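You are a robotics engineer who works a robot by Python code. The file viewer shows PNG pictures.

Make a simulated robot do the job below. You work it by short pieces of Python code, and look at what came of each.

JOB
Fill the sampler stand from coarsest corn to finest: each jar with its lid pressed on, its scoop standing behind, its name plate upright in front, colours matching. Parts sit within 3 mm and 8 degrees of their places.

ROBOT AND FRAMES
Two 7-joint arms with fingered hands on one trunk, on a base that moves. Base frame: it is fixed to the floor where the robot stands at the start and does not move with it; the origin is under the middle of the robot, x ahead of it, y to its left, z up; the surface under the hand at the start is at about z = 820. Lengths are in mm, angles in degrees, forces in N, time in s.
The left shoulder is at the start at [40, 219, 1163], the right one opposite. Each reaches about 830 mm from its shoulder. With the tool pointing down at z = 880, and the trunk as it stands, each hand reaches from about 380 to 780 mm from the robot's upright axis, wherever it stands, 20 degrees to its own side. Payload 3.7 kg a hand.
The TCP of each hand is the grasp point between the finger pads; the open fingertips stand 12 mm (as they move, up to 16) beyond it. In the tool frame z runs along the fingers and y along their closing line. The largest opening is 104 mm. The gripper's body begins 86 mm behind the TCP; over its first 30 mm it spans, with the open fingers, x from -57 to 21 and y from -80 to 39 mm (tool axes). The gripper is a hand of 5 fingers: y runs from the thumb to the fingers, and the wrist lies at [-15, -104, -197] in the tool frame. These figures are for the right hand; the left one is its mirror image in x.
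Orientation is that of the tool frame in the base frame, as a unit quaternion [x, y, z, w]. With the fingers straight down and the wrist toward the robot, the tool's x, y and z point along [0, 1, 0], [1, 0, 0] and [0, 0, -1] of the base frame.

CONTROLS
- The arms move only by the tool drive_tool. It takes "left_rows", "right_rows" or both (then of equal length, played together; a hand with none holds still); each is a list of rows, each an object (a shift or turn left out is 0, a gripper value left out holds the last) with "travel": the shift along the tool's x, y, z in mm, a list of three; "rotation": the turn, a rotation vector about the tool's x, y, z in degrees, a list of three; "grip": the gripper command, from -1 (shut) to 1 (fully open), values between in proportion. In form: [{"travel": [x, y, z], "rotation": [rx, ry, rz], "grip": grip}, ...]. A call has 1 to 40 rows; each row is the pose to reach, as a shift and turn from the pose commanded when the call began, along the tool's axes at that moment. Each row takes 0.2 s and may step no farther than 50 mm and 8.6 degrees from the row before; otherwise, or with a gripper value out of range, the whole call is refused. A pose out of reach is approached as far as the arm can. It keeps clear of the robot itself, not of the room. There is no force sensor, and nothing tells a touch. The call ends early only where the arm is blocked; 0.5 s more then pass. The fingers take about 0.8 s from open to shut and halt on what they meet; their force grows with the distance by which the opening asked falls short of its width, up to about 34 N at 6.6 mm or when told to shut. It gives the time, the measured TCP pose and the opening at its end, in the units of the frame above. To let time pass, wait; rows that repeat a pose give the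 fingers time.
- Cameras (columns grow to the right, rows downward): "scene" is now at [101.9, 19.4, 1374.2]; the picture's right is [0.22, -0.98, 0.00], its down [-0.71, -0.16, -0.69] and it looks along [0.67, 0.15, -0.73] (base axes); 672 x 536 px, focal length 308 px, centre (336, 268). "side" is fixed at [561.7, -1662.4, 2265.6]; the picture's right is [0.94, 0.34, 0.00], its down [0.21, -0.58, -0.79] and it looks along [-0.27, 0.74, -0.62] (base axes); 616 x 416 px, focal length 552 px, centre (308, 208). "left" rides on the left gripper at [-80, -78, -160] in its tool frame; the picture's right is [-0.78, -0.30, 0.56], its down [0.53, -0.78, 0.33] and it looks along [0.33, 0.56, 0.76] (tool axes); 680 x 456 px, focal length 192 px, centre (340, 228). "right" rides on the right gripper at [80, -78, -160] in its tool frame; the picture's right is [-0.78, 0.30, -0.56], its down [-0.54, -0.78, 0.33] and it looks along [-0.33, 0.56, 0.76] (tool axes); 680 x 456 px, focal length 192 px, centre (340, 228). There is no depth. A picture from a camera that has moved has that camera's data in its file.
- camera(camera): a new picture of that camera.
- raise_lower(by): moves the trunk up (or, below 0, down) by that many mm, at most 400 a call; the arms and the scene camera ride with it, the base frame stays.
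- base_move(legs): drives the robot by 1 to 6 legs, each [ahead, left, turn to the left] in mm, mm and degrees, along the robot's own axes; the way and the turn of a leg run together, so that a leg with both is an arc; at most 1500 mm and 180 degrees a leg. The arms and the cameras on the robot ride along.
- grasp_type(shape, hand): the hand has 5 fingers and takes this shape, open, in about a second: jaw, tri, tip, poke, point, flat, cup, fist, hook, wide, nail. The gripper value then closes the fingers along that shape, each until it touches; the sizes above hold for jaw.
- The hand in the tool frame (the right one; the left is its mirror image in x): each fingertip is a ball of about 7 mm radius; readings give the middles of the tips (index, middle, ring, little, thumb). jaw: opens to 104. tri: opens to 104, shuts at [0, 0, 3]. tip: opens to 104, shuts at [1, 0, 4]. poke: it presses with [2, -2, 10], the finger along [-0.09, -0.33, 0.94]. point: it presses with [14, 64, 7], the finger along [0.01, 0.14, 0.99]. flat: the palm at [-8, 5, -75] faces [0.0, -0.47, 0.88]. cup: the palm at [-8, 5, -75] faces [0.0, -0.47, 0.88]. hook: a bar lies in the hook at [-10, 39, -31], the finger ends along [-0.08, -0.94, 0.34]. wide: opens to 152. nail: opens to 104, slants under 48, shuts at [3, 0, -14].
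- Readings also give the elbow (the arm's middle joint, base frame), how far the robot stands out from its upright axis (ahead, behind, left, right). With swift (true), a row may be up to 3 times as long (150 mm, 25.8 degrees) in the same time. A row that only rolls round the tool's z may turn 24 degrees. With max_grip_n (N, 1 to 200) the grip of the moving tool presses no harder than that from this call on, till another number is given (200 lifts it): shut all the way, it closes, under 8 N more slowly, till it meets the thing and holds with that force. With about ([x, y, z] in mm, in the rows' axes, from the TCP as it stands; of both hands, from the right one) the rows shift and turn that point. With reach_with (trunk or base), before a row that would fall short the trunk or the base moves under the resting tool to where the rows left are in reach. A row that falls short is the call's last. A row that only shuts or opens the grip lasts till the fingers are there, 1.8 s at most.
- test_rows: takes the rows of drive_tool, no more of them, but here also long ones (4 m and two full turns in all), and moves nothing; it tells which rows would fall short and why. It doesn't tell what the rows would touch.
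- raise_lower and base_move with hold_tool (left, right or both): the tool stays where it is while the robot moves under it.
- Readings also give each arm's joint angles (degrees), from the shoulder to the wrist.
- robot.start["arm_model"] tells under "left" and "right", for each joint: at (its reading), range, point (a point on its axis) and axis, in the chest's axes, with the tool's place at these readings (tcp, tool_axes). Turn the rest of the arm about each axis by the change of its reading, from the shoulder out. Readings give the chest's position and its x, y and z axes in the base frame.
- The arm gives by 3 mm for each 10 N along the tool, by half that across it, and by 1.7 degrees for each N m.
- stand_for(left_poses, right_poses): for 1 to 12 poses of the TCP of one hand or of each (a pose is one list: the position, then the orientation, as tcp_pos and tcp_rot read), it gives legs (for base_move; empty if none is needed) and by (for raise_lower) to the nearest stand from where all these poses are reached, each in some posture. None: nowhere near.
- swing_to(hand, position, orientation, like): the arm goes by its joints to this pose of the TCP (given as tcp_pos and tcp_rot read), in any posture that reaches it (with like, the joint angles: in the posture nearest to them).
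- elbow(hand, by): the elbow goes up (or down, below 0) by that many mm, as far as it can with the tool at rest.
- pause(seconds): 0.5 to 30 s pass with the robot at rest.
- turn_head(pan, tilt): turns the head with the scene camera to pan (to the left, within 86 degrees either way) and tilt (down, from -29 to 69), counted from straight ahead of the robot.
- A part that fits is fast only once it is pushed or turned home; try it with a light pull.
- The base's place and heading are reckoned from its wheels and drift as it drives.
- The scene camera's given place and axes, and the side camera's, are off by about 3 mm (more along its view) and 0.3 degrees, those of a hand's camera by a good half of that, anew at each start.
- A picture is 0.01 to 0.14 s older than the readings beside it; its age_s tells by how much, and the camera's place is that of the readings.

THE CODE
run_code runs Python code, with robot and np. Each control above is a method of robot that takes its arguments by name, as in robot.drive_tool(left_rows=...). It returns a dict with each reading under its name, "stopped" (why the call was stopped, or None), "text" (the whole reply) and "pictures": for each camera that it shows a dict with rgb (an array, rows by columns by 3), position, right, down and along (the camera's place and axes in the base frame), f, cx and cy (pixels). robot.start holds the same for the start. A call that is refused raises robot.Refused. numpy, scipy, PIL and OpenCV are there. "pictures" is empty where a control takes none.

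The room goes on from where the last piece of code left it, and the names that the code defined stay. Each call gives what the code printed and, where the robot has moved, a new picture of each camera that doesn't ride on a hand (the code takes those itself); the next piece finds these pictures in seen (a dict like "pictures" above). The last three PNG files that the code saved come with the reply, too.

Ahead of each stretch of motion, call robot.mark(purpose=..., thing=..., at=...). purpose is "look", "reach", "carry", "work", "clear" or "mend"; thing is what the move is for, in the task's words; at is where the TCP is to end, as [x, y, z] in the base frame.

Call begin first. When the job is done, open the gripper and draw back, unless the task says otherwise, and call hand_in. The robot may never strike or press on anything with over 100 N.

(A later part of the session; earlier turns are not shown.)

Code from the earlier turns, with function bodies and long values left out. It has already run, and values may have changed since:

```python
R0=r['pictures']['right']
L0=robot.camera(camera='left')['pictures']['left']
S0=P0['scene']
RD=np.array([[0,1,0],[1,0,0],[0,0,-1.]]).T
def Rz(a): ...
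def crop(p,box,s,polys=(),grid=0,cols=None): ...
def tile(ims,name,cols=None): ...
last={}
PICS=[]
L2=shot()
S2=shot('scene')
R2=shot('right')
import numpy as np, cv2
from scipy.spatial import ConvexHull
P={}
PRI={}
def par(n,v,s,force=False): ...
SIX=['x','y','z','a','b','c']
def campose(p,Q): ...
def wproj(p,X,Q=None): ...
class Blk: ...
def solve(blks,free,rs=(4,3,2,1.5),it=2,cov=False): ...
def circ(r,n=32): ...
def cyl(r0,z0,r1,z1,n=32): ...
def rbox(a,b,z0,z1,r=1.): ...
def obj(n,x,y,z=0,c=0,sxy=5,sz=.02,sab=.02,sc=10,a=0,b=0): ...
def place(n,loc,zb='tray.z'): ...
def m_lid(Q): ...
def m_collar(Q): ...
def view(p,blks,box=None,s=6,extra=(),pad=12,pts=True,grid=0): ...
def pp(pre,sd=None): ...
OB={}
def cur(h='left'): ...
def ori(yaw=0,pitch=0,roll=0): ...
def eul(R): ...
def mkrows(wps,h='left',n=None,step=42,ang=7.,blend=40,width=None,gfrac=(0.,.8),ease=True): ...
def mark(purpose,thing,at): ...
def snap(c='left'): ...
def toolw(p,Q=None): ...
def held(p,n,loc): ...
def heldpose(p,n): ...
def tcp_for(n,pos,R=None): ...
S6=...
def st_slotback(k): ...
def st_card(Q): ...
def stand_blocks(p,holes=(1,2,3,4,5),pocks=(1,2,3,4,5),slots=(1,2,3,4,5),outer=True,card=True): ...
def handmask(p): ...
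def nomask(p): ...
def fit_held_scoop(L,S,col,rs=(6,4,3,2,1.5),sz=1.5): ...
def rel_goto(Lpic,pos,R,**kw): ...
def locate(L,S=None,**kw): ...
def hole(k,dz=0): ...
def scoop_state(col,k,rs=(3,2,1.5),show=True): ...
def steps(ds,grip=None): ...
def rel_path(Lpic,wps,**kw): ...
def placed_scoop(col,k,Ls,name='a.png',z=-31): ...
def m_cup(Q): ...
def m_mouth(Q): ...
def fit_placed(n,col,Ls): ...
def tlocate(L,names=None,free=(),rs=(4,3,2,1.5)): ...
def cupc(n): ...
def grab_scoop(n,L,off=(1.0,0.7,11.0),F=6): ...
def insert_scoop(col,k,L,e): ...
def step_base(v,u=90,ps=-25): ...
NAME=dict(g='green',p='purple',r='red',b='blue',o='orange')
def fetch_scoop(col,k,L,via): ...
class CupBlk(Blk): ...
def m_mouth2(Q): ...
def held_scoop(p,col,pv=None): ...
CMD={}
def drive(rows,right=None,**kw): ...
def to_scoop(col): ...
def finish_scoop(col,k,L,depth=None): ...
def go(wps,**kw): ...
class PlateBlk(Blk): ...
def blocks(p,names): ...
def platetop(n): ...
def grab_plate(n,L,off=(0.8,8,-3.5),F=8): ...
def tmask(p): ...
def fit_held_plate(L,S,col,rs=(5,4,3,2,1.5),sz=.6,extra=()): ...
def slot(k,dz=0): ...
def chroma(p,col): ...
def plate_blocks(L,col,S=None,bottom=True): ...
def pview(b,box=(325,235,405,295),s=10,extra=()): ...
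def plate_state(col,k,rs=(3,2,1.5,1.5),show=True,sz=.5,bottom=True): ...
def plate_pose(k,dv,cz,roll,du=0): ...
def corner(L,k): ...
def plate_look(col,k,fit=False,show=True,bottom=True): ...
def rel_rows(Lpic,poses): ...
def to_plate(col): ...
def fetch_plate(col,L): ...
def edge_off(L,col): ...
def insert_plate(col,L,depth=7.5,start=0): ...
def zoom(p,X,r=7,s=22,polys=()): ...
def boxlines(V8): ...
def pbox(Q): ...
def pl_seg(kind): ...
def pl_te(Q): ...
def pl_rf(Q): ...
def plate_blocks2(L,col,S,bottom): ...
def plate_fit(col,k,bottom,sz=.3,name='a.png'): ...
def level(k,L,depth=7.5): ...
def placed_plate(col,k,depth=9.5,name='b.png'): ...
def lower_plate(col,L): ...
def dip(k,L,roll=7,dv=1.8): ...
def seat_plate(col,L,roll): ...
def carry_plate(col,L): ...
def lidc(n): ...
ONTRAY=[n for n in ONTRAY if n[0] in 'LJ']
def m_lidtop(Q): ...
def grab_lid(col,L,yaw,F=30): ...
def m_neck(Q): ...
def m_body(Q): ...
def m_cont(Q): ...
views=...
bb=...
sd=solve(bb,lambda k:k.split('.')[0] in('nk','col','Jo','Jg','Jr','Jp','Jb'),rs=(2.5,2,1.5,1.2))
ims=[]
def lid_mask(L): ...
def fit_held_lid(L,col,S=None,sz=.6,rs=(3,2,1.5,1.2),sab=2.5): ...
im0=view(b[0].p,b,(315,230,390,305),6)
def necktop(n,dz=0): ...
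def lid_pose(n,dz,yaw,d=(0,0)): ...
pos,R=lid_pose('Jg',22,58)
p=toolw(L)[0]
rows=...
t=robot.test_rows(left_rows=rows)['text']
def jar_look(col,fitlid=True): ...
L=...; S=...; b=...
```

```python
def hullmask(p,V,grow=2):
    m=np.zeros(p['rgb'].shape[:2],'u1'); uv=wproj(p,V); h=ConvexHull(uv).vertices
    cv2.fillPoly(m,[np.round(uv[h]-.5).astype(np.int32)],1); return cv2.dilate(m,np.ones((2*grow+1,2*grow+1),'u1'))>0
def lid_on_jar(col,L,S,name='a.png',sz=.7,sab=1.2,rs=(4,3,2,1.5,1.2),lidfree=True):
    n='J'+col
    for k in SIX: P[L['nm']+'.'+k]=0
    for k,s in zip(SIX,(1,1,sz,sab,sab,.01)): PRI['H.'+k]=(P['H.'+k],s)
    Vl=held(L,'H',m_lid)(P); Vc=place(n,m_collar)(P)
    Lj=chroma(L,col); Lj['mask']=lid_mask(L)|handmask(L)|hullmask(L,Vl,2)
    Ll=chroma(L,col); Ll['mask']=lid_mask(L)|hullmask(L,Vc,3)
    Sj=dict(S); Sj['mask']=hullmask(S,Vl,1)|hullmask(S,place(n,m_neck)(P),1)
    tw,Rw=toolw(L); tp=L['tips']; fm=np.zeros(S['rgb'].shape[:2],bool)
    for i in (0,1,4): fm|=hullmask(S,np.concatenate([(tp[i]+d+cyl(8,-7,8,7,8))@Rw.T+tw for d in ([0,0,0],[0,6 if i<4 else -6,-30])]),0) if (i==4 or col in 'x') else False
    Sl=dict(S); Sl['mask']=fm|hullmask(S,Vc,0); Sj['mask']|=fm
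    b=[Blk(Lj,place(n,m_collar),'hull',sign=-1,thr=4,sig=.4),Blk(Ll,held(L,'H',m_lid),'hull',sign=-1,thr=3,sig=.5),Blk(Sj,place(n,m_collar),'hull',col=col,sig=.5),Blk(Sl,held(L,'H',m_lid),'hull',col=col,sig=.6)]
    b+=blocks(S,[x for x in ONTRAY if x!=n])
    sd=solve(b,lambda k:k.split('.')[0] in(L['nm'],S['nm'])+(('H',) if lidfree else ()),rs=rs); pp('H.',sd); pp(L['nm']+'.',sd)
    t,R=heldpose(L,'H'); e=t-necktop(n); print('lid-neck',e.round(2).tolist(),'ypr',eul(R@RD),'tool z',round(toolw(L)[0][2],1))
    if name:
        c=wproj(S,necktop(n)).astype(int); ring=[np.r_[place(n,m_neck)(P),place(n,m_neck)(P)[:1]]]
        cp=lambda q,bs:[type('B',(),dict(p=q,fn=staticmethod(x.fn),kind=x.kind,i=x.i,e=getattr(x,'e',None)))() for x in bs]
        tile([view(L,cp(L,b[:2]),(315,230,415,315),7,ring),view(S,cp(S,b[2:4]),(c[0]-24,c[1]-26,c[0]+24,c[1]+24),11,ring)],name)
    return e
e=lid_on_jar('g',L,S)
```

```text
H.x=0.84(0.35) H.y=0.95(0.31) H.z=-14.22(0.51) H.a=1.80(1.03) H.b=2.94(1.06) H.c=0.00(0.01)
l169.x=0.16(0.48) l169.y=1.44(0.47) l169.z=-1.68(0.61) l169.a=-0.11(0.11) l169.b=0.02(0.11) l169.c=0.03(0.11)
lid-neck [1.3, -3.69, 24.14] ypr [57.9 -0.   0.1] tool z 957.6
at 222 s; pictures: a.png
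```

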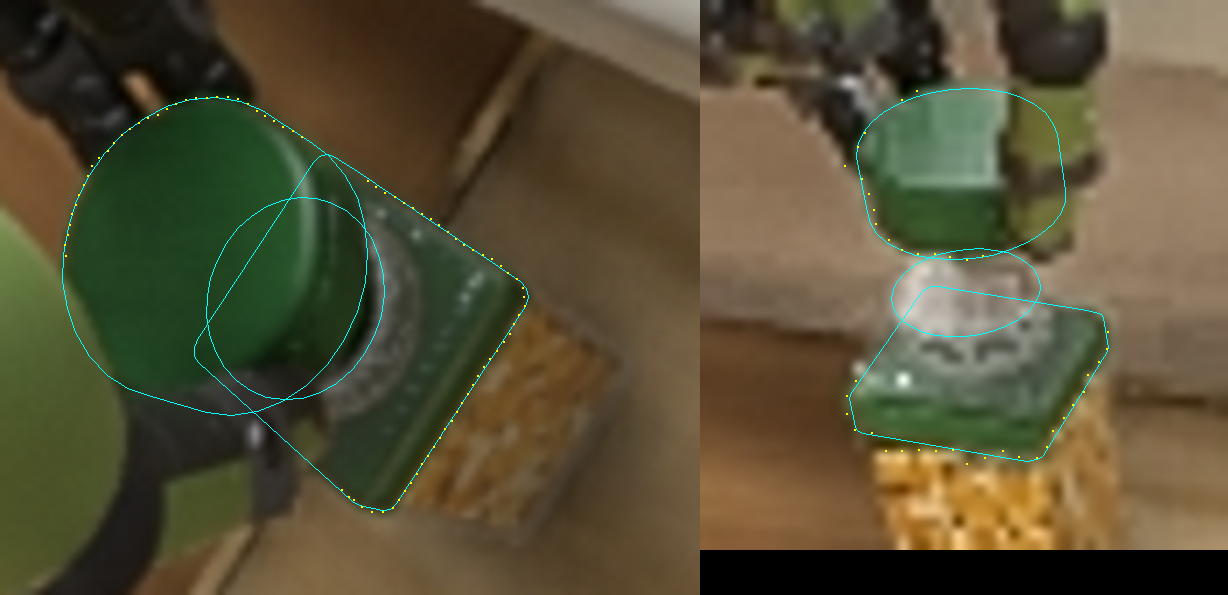

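```python
drive(rel_path(L,[lid_pose('Jg',3,58)],n=4))
L=snap(); S=snap('scene'); e=lid_on_jar('g',L,S,lidfree=False)
```

```text
tcp [768.   78.8 936. ] ypr [57.9, -3.2, 1.7] -cmd [ 0.8 -1.4 -1. ] [ 0.3 -0.   0.1] w 30.3 q [52, 66, -46, 87, 35, -99, 91] t 223.1
H.x=0.84 H.y=0.95 H.z=-14.22 H.a=1.80 H.b=2.94 H.c=0.00
l171.x=0.91(0.45) l171.y=0.71(0.45) l171.z=-1.71(0.63) l171.a=-0.06(0.11) l171.b=0.05(0.11) l171.c=0.00(0.11)
lid-neck [-0.01, 1.16, 2.95] ypr [57.9 -0.   0.1] tool z 936.4
at 223 s; pictures: scene, side, a.png
```

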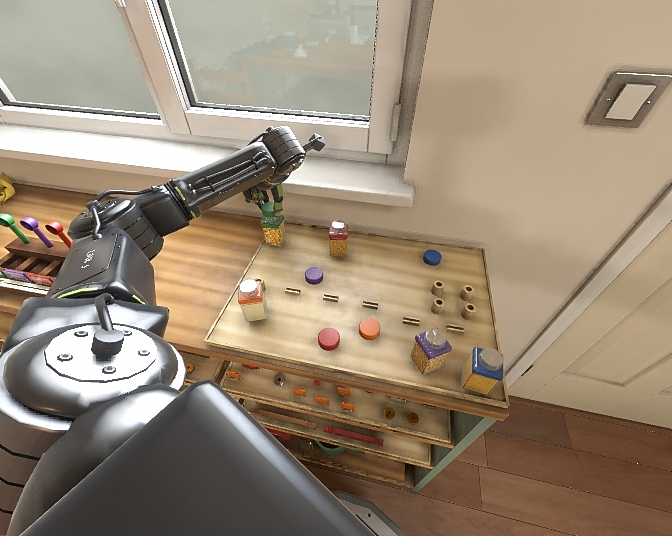

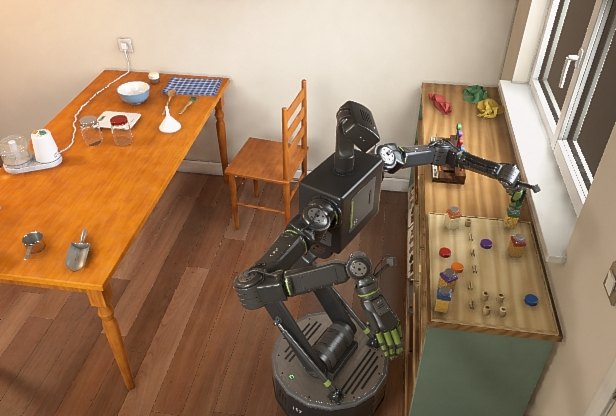

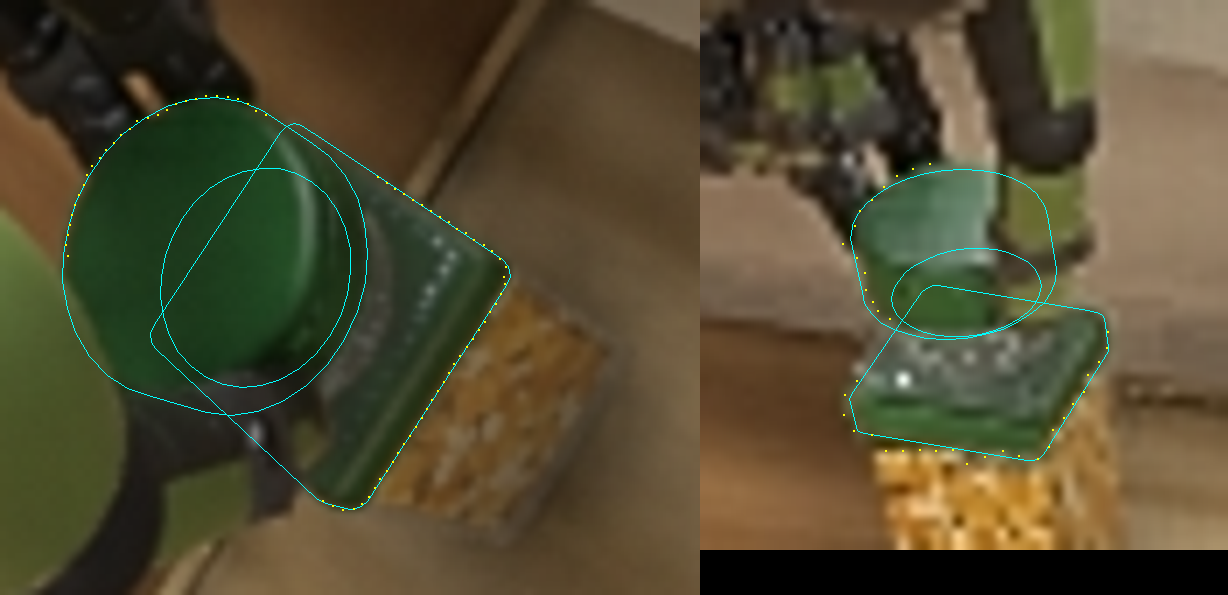

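```python
drive(steps([[0,-.8,-1.5],[0,-.8,-4.5],[0,-.8,-8]]))
L=snap(); S=snap('scene'); e=lid_on_jar('g',L,S,lidfree=True); print(L['tips'][[0,1,4]].tolist())
```

```text
tcp [766.   78.6 928.6] ypr [57.9, -3.2, 1.7] -cmd [-1.3 -0.7 -0.4] [ 0.3 -0.   0.1] w 30.3 q [51, 66, -46, 87, 34, -98, 92] t 224.1
H.x=0.69(0.37) H.y=0.62(0.35) H.z=-13.81(0.53) H.a=1.67(1.14) H.b=2.47(1.13) H.c=-0.00(0.01)
l173.x=0.97(0.45) l173.y=-0.36(0.44) l173.z=-1.47(0.77) l173.a=0.01(0.11) l173.b=0.06(0.11) l173.c=-0.00(0.11)
lid-neck [-0.27, 0.33, -5.57] ypr [57.9 -0.5  0.4] tool z 927.5
[[-8.7, 22.4, 4.1], [9.2, 23.0, 3.1], [0.2, -25.2, 3.4]]
at 224 s; pictures: scene, side, a.png
```

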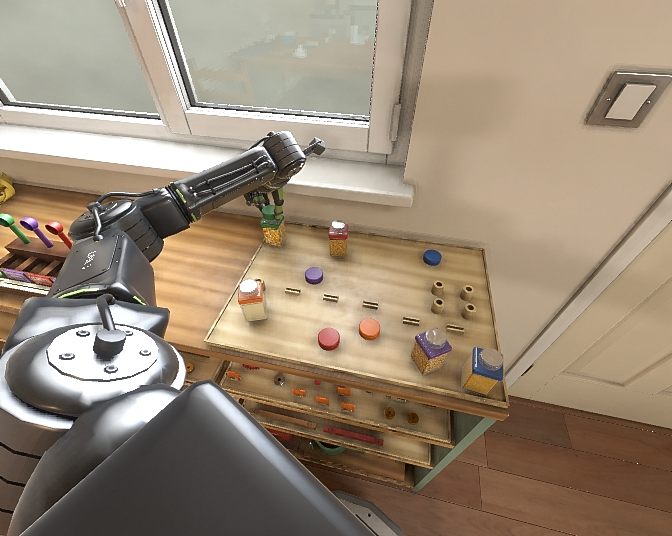

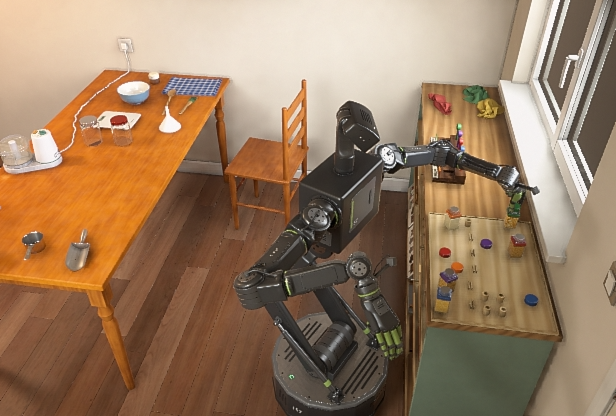

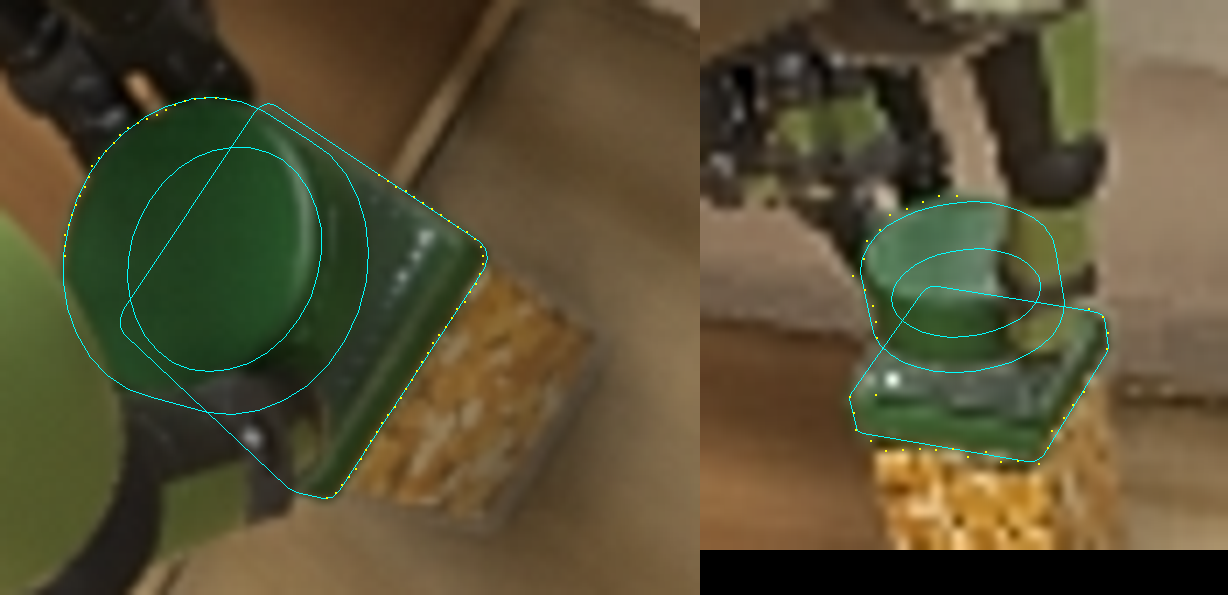

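```python
mark('work','green lid',necktop('Jg',1))
drive(steps([[0,0,-3],[0,0,-6],[0,0,-8.5]]))
L=snap(); S=snap('scene'); e=lid_on_jar('g',L,S,name=None); print(L['tips'][[0,1,4]].tolist())
drive(steps([[0,0,-2.5],[0,0,-5],[0,0,-6.5]]))
L=snap(); S=snap('scene'); e=lid_on_jar('g',L,S,sz=1.5); print(L['tips'][[0,1,4]].tolist())
```

```text
tcp [767.4  77.3 922.9] ypr [57.9, -3.4, 1.6] -cmd [ 0.2 -2.   2.4] [ 0.2 -0.2  0.1] w 30.3 q [51, 66, -46, 86, 34, -97, 93] t 225.0
H.x=0.70(0.38) H.y=0.61(0.37) H.z=-13.62(0.55) H.a=1.60(1.16) H.b=2.22(1.14) H.c=-0.00(0.01)
l175.x=2.36(0.45) l175.y=-0.10(0.44) l175.z=-1.06(0.83) l175.a=-0.01(0.11) l175.b=0.13(0.11) l175.c=-0.03(0.12)
lid-neck [-0.02, -0.14, -10.45] ypr [58.  -0.7  0.5] tool z 922.4
[[-8.7, 22.4, 4.1], [9.2, 23.0, 3.1], [0.2, -25.2, 3.4]]
tcp [767.5  77.3 922.7] ypr [58.0, -3.6, 1.3] -cmd [ 0.3 -1.9  8.7] [-0.2 -0.5  0.2] w 30.3 q [50, 66, -46, 86, 34, -97, 93] t 225.8
H.x=0.73(0.52) H.y=0.74(0.48) H.z=-13.46(0.79) H.a=1.65(1.17) H.b=2.11(1.16) H.c=-0.00(0.01)
l177.x=1.07(0.45) l177.y=1.23(0.44) l177.z=-0.55(0.92) l177.a=-0.07(0.11) l177.b=0.06(0.11) l177.c=-0.00(0.12)
lid-neck [-0.2, 0.03, -10.74] ypr [57.9 -1.   0.3] tool z 922.0
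[[-8.7, 22.4, 4.1], [9.2, 23.0, 3.1], [0.2, -25.2, 3.4]]
at 226 s; pictures: scene, side, a.png
```

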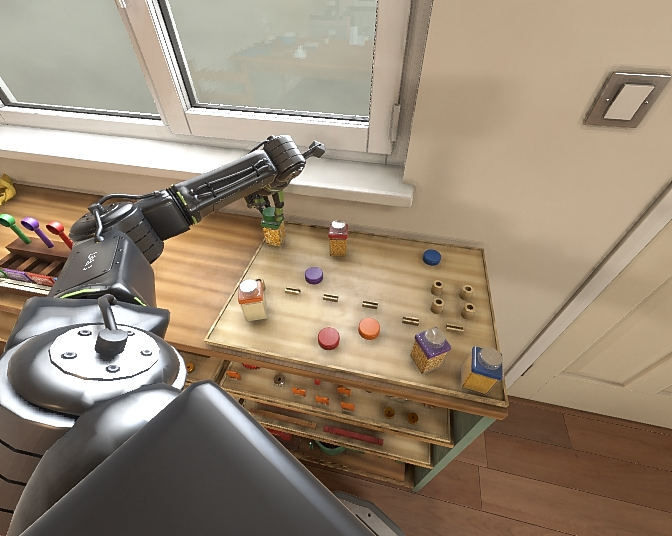

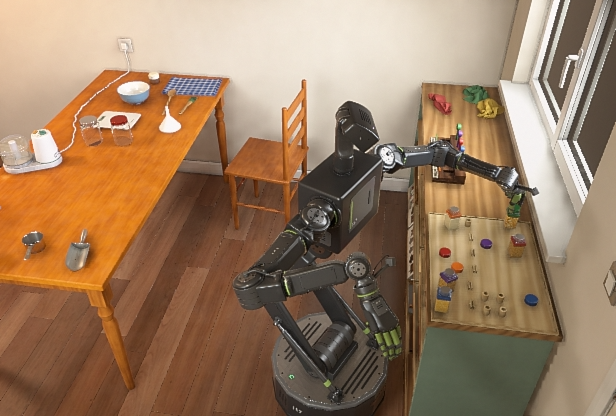

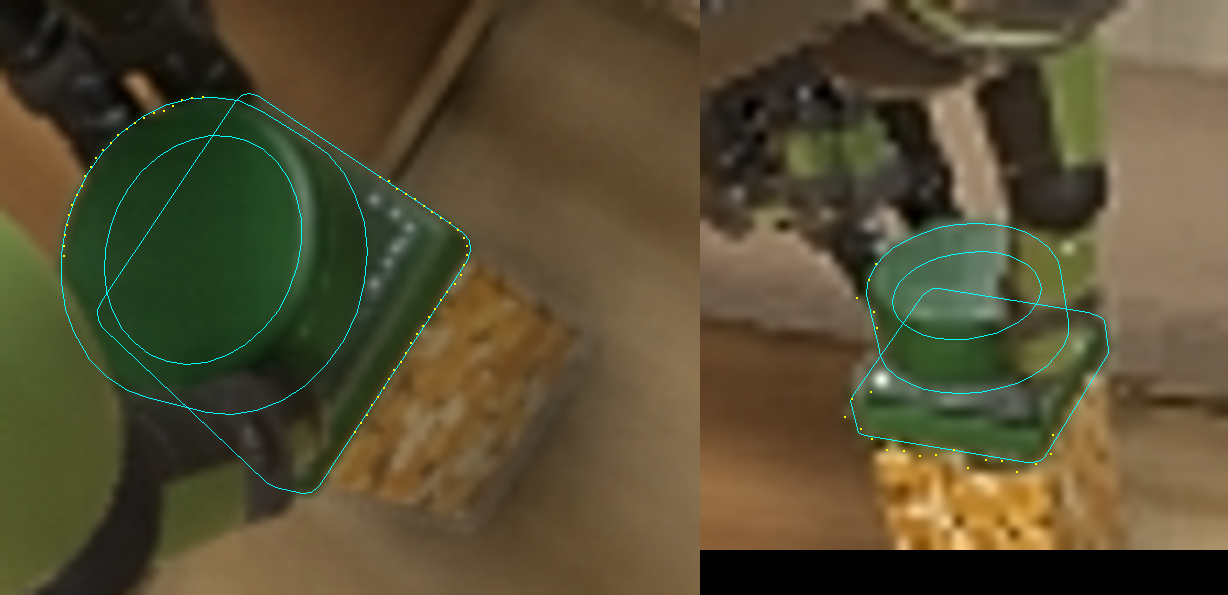

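```python
drive(steps([[0,0,-2],[0,0,-4]]))
La=snap(); S=snap('scene'); e=lid_on_jar('g',La,S,sz=1.5,name=None); print(La['tips'][[0,1,4]].tolist())
d=cur()[0][2]-CMD['p'][2]+.6
drive(steps([[0,0,d*.5],[0,0,d],[0,0,d+3],[0,0,d+7]]))
L=snap(); S=snap('scene'); c=wproj(S,necktop('Jg')).astype(int)
tile([crop(q,(315,230,415,315),5) for q in (La,L)]+[crop(S,(c[0]-24,c[1]-26,c[0]+24,c[1]+40),7,[place('Jg',m_body)(P)[[0,4,8,12,0]]])],'a.png')
```

```text
tcp [767.2  77.3 922.5] ypr [57.9, -3.7, 1.1] -cmd [ 0.  -1.9 12.5] [-0.3 -0.5  0.1] w 30.3 q [50, 66, -46, 86, 34, -96, 93] t 226.5
H.x=0.77(0.53) H.y=0.60(0.48) H.z=-13.33(0.81) H.a=1.64(1.17) H.b=2.07(1.16) H.c=-0.00(0.01)
l179.x=0.73(0.45) l179.y=0.58(0.44) l179.z=-0.33(0.91) l179.a=-0.02(0.11) l179.b=0.05(0.11) l179.c=0.03(0.12)
lid-neck [-0.17, 0.38, -11.6] ypr [58.  -1.1  0.2] tool z 921.0
[[-8.7, 22.4, 4.1], [9.2, 23.0, 3.1], [0.1, -25.0, 2.1]]
tcp [766.7  77.  928.8] ypr [57.9, -3.2, 1.5] -cmd [-0.6 -2.1 -1.3] [ 0.1 -0.1  0.1] w 30.2 q [54, 67, -49, 87, 36, -98, 93] t 227.7
at 228 s; pictures: scene, side, a.png
```

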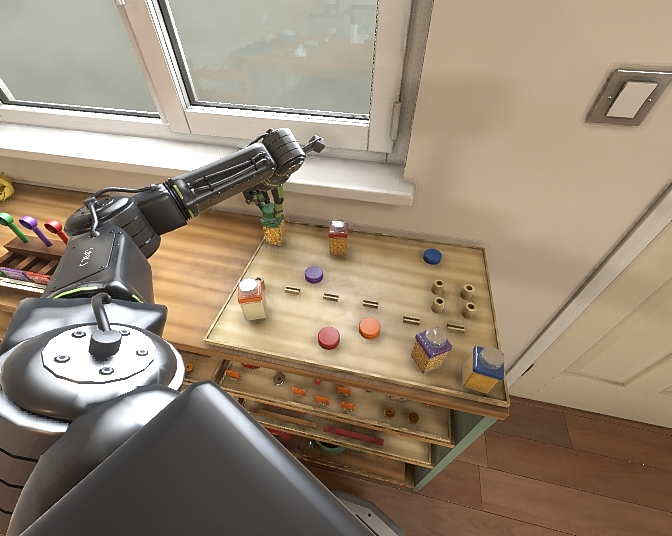

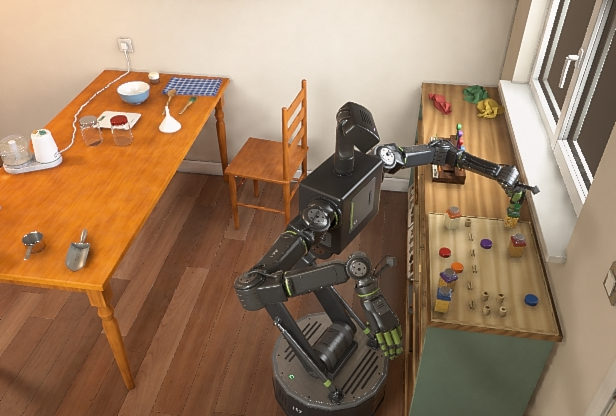

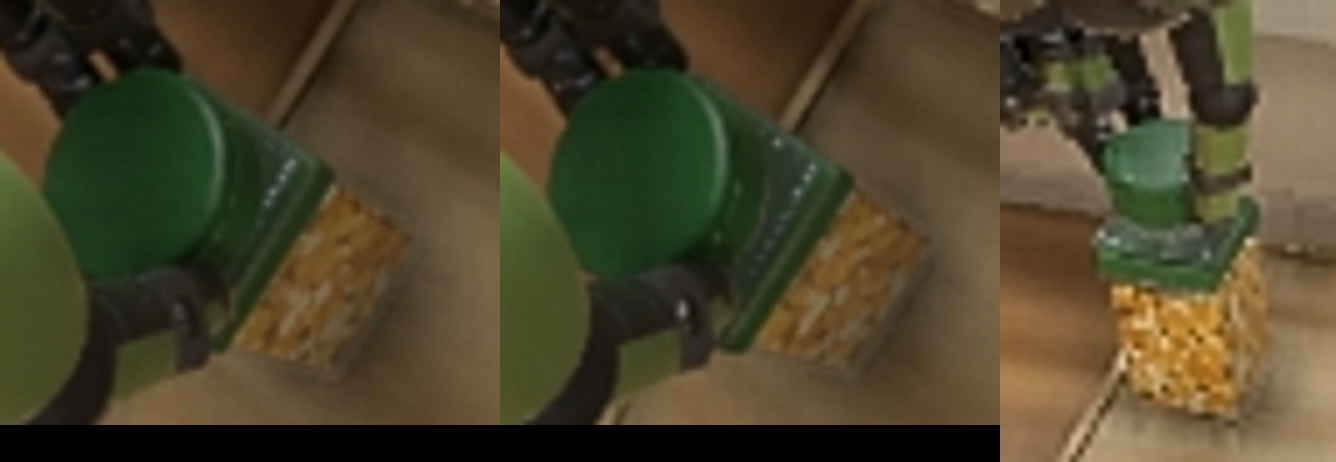

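```python
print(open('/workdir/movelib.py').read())
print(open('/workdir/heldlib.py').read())
for pre in ['lid.','col.','nk.','bd.','jar.','ct.','tray.','H.','Jg.']: pp(pre)
print(last['text'])
L=snap(); S=snap('scene')
c=wproj(S,necktop('Jg')).astype(int)
tile([crop(L,(270,170,470,340),5),crop(S,(c[0]-45,c[1]-55,c[0]+45,c[1]+45),9)],'a.png')
```

```text
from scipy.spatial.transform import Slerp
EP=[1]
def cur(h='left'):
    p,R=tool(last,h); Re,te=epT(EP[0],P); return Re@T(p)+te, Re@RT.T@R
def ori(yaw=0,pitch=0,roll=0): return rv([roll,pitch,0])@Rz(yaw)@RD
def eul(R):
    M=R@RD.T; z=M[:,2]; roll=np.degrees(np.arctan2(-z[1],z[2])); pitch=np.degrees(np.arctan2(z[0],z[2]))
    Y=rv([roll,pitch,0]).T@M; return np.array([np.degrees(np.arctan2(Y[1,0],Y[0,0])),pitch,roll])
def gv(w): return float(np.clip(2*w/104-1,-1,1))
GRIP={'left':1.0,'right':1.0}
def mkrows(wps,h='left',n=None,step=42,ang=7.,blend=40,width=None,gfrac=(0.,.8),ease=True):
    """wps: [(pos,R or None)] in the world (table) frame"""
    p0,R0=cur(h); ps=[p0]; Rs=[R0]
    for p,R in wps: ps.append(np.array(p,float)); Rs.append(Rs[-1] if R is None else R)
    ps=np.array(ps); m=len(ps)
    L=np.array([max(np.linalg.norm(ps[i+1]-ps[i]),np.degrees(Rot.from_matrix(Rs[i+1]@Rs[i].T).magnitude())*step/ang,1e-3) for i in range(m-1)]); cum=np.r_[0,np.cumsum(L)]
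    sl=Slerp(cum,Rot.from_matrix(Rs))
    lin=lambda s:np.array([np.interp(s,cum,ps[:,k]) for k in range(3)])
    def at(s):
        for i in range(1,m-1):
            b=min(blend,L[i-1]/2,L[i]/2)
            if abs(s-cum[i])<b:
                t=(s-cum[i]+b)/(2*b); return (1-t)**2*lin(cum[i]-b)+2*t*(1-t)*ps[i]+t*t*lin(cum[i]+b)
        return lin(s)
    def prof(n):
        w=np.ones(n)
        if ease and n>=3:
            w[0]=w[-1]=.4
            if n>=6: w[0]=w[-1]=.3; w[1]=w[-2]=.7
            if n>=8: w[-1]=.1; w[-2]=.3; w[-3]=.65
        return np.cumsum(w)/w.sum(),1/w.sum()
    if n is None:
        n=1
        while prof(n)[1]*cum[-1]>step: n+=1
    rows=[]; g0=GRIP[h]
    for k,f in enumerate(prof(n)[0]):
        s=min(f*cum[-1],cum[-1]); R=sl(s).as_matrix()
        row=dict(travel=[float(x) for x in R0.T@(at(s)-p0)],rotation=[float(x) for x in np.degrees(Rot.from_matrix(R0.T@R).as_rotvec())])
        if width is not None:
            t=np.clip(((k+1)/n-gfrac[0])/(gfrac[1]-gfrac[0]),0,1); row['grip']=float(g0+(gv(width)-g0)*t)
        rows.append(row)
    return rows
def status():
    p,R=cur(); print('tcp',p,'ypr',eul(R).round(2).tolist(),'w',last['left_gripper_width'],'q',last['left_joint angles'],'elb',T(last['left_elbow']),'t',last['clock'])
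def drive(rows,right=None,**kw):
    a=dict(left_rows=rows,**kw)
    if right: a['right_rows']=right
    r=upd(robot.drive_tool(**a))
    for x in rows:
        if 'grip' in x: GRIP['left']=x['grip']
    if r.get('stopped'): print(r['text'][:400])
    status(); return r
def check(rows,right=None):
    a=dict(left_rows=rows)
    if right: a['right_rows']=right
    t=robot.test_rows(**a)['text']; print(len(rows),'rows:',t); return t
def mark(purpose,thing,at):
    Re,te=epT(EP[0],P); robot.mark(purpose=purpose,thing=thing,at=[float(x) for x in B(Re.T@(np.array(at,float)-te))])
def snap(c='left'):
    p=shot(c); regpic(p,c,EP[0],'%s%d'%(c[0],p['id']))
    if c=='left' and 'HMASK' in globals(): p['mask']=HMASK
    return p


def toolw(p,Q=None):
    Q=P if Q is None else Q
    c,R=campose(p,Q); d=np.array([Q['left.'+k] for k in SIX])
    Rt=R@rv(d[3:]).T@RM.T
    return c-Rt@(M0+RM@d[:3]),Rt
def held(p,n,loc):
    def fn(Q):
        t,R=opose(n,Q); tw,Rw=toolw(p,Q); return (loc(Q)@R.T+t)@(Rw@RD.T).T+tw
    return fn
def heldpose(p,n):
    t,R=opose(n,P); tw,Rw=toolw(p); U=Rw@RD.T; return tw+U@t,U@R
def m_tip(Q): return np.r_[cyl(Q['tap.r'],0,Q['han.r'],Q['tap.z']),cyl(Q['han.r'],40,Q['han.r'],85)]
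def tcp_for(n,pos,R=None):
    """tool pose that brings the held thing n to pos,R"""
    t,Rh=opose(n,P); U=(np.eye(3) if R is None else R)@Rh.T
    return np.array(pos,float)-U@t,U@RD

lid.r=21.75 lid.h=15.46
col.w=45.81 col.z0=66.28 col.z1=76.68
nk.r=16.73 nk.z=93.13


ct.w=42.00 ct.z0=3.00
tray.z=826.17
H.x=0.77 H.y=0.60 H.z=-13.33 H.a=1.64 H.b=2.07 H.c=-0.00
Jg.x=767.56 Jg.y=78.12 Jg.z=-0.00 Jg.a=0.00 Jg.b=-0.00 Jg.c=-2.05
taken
at 228 s; pictures: a.png
```

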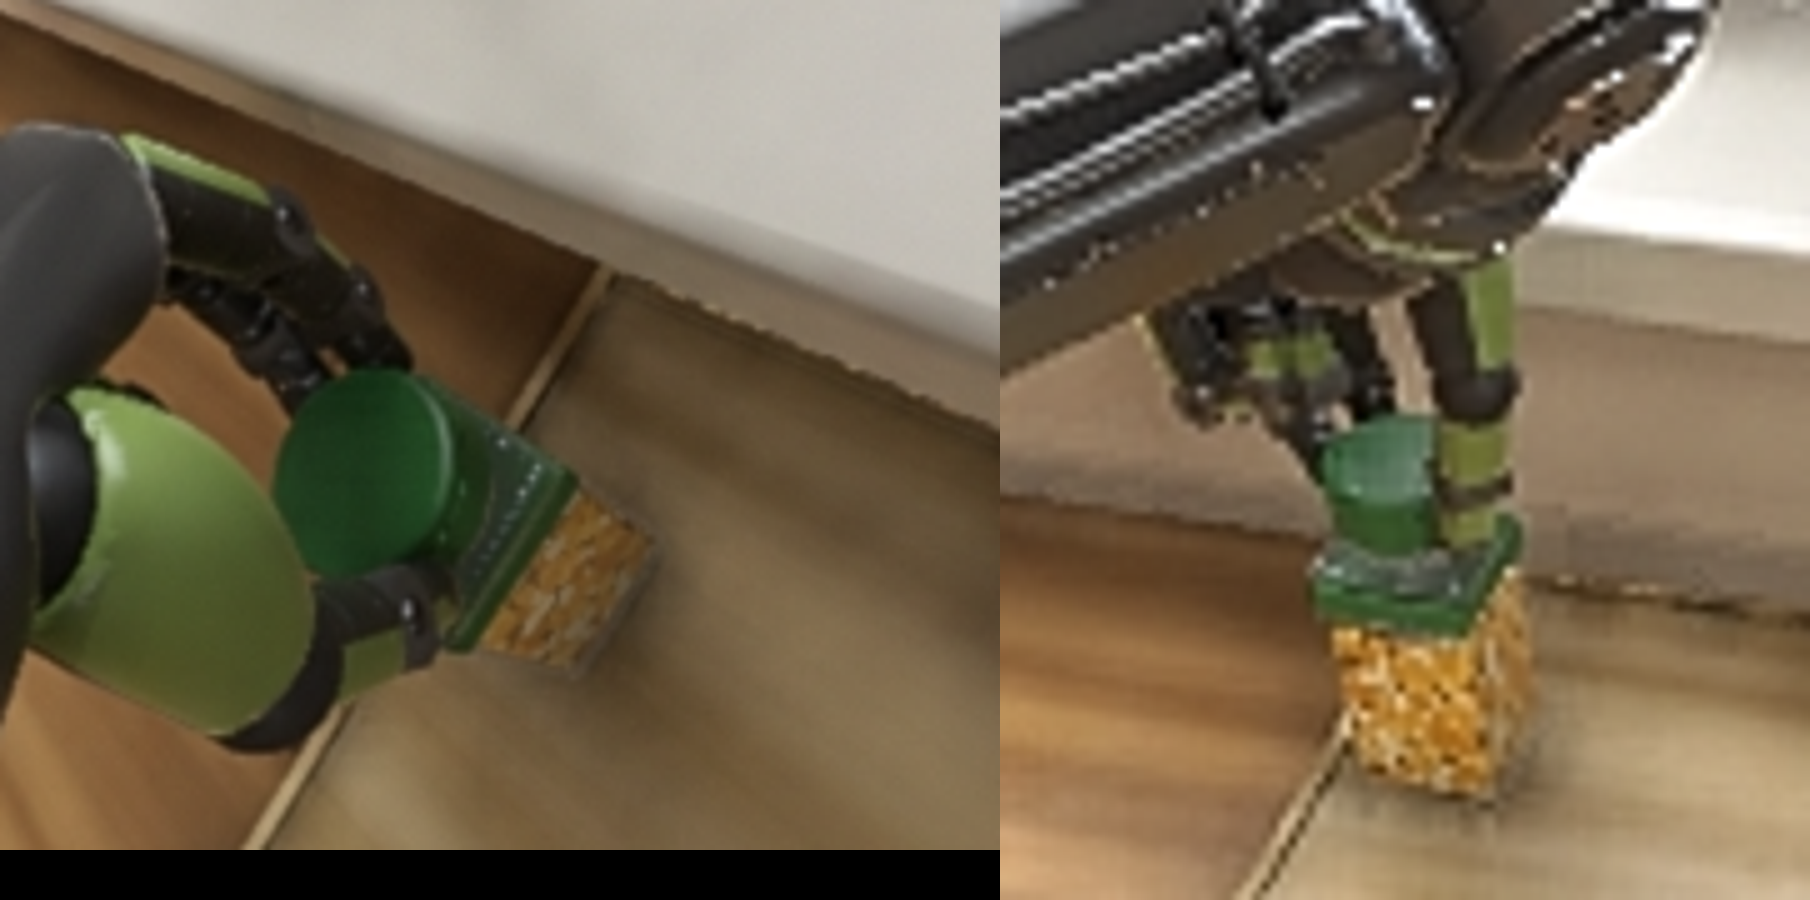

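```python
print(type(PICS), len(PICS))
pl=list(PICS.values()) if isinstance(PICS,dict) else PICS
for p in pl[-16:]:
    if 'nm' in p: print(p['nm'],p['cam'],p['ep'], toolw(p)[0].round(1) if p['cam']=='left' else '', np.array(p.get('tips')).round(1).tolist() if p['cam']=='left' else '')
print(last.keys())
print(last['left_fingertips'], last['left_gripper_width'])
```

```text
<class 'list'> 185
l169 left 5 [768.4  72.8 957.6] [[-8.7, 22.4, 4.1], [9.2, 23.0, 3.1], [24.8, -5.8, -65.6], [37.3, -5.5, -69.9], [0.2, -25.2, 3.4]]
s170 scene 5  
l171 left 5 [767.1  77.7 936.4] [[-8.7, 22.4, 4.1], [9.2, 23.0, 3.1], [24.8, -5.8, -65.6], [37.3, -5.5, -69.9], [0.2, -25.2, 3.4]]
s172 scene 5  
l173 left 5 [766.7  77.1 927.5] [[-8.7, 22.4, 4.1], [9.2, 23.0, 3.1], [24.8, -5.8, -65.6], [37.3, -5.5, -69.9], [0.2, -25.2, 3.4]]
s174 scene 5  
l175 left 5 [766.9  76.7 922.4] [[-8.7, 22.4, 4.1], [9.2, 23.0, 3.1], [24.8, -5.8, -65.6], [37.3, -5.5, -69.9], [0.2, -25.2, 3.4]]
s176 scene 5  
l177 left 5 [766.8  76.8 922. ] [[-8.7, 22.4, 4.1], [9.2, 23.0, 3.1], [24.8, -5.8, -65.6], [37.3, -5.5, -69.9], [0.2, -25.2, 3.4]]
s178 scene 5  
l179 left 5 [766.7  77.3 921. ] [[-8.7, 22.4, 4.1], [9.2, 23.0, 3.1], [24.8, -5.8, -65.6], [37.3, -5.5, -69.9], [0.1, -25.0, 2.1]]
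s180 scene 5  
l181 left 5 [767.1  77.4 930.1] [[-10.3, 23.0, 4.2], [8.2, 24.3, 3.6], [24.8, -5.8, -65.6], [37.3, -5.5, -69.9], [-0.5, -25.0, 1.3]]
s182 scene 5  
l183 left 5 [767.1  77.4 930.1] [[-10.3, 23.0, 4.2], [8.2, 24.3, 3.6], [24.8, -5.8, -65.6], [37.3, -5.5, -69.9], [-0.5, -25.0, 1.3]]
s184 scene 5  
dict_keys(['stopped', 'text', 'clock', 'left_tcp_pos', 'left_tcp_rot', 'left_gripper_width', 'left_shape', 'left_fingertips', 'left_joint angles', 'left_elbow', 'right_tcp_pos', 'right_tcp_rot', 'right_gripper_width', 'right_shape', 'right_fingertips', 'right_joint angles', 'right_elbow', 'trunk travel left (down, up)', 'robot x, y, heading', 'stands out', 'chest position', 'chest axes', 'head pan, tilt', 'taken', "left joints allow a turn about the tool's z of", "right joints allow a turn about the tool's z of"])
[[-10.3, 23.0, 4.2], [8.2, 24.3, 3.6], [24.8, -5.8, -65.6], [37.3, -5.5, -69.9], [-0.5, -25.0, 1.3]] 30.2
at 228 s; pictures: none, as the robot has not moved
```

```python
byn={p['nm']:p for p in PICS if 'nm' in p}
ims=[]
for k in ['s174','s176','s178','s180','s182']:
    q=byn[k]; c=wproj(q,necktop('Jg')).astype(int); ims.append(crop(q,(c[0]-18,c[1]-24,c[0]+18,c[1]+26),11))
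tile(ims,'a.png')
ims=[]
for k in ['l173','l175','l177','l179','l181']:
    q=byn[k]; ims.append(crop(q,(340,255,395,310),7))
tile(ims,'b.png')
# closest pictures of bare jars
best=[]
for q in PICS:
    if 'nm' not in q or q['cam']!='left': continue
    c,R=campose(q,P)
    for n in ['Jg','Jp','Jr','Jb','Jo']:
        X=necktop(n,-10); Y=(X-c)@R
        if Y[2]>40:
            uv=wproj(q,X)
            if 30<uv[0]<650 and 30<uv[1]<430: best.append((Y[2]*Y[2]/np.linalg.norm(Y),q['nm'],n,uv.round(),round(np.degrees(np.arctan2(c[2]-X[2],np.linalg.norm((c-X)[:2]))))))
best.sort(key=lambda x:x[0])
for b in best[:25]: print(b)
```

```text
(np.float64(40.34197816168409), 'l137', 'Jb', array([645., 342.]), 69)
(np.float64(54.879086437889875), 'l81', 'Jb', array([424., 426.]), 64)
(np.float64(55.17831826352371), 'l82', 'Jb', array([424., 425.]), 64)
(np.float64(62.117816398308136), 'l134', 'Jb', array([594., 342.]), 74)
(np.float64(72.98016307636833), 'l136', 'Jp', array([405., 368.]), 68)
(np.float64(73.28525148905447), 'l135', 'Jp', array([405., 367.]), 68)
(np.float64(75.96492587708046), 'l83', 'Jb', array([438., 398.]), 70)
(np.float64(81.27859820114772), 'l80', 'Jb', array([429., 398.]), 68)
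(np.float64(82.85476265052807), 'l38', 'Jb', array([528., 423.]), 72)
(np.float64(83.45523526028676), 'l41', 'Jb', array([530., 422.]), 72)
(np.float64(87.20690783362384), 'l81', 'Jp', array([279., 410.]), 40)
(np.float64(87.4620972775869), 'l82', 'Jp', array([279., 409.]), 40)
(np.float64(94.0463310027516), 'l137', 'Jp', array([422., 356.]), 73)
(np.float64(97.88795675470041), 'l151', 'Jo', array([281., 384.]), 40)
(np.float64(98.96354954198193), 'l152', 'Jo', array([279., 383.]), 40)
(np.float64(101.99911756923441), 'l121', 'Jo', array([207., 415.]), 27)
(np.float64(102.31410955510974), 'l120', 'Jo', array([207., 415.]), 27)
(np.float64(112.80011107630912), 'l83', 'Jp', array([314., 393.]), 47)
(np.float64(116.85649357206492), 'l80', 'Jp', array([313., 394.]), 47)
(np.float64(116.97044777226984), 'l134', 'Jp', array([430., 353.]), 75)
(np.float64(123.56162509099683), 'l150', 'Jo', array([315., 377.]), 48)
(np.float64(125.50190707877776), 'l153', 'Jo', array([314., 370.]), 48)
(np.float64(127.78342253566436), 'l38', 'Jp', array([408., 414.]), 63)
(np.float64(129.29420929521382), 'l41', 'Jp', array([411., 412.]), 64)
(np.float64(130.7690929326049), 'l122', 'Jo', array([246., 400.]), 34)
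at 228 s; pictures: a.png, b.png
```

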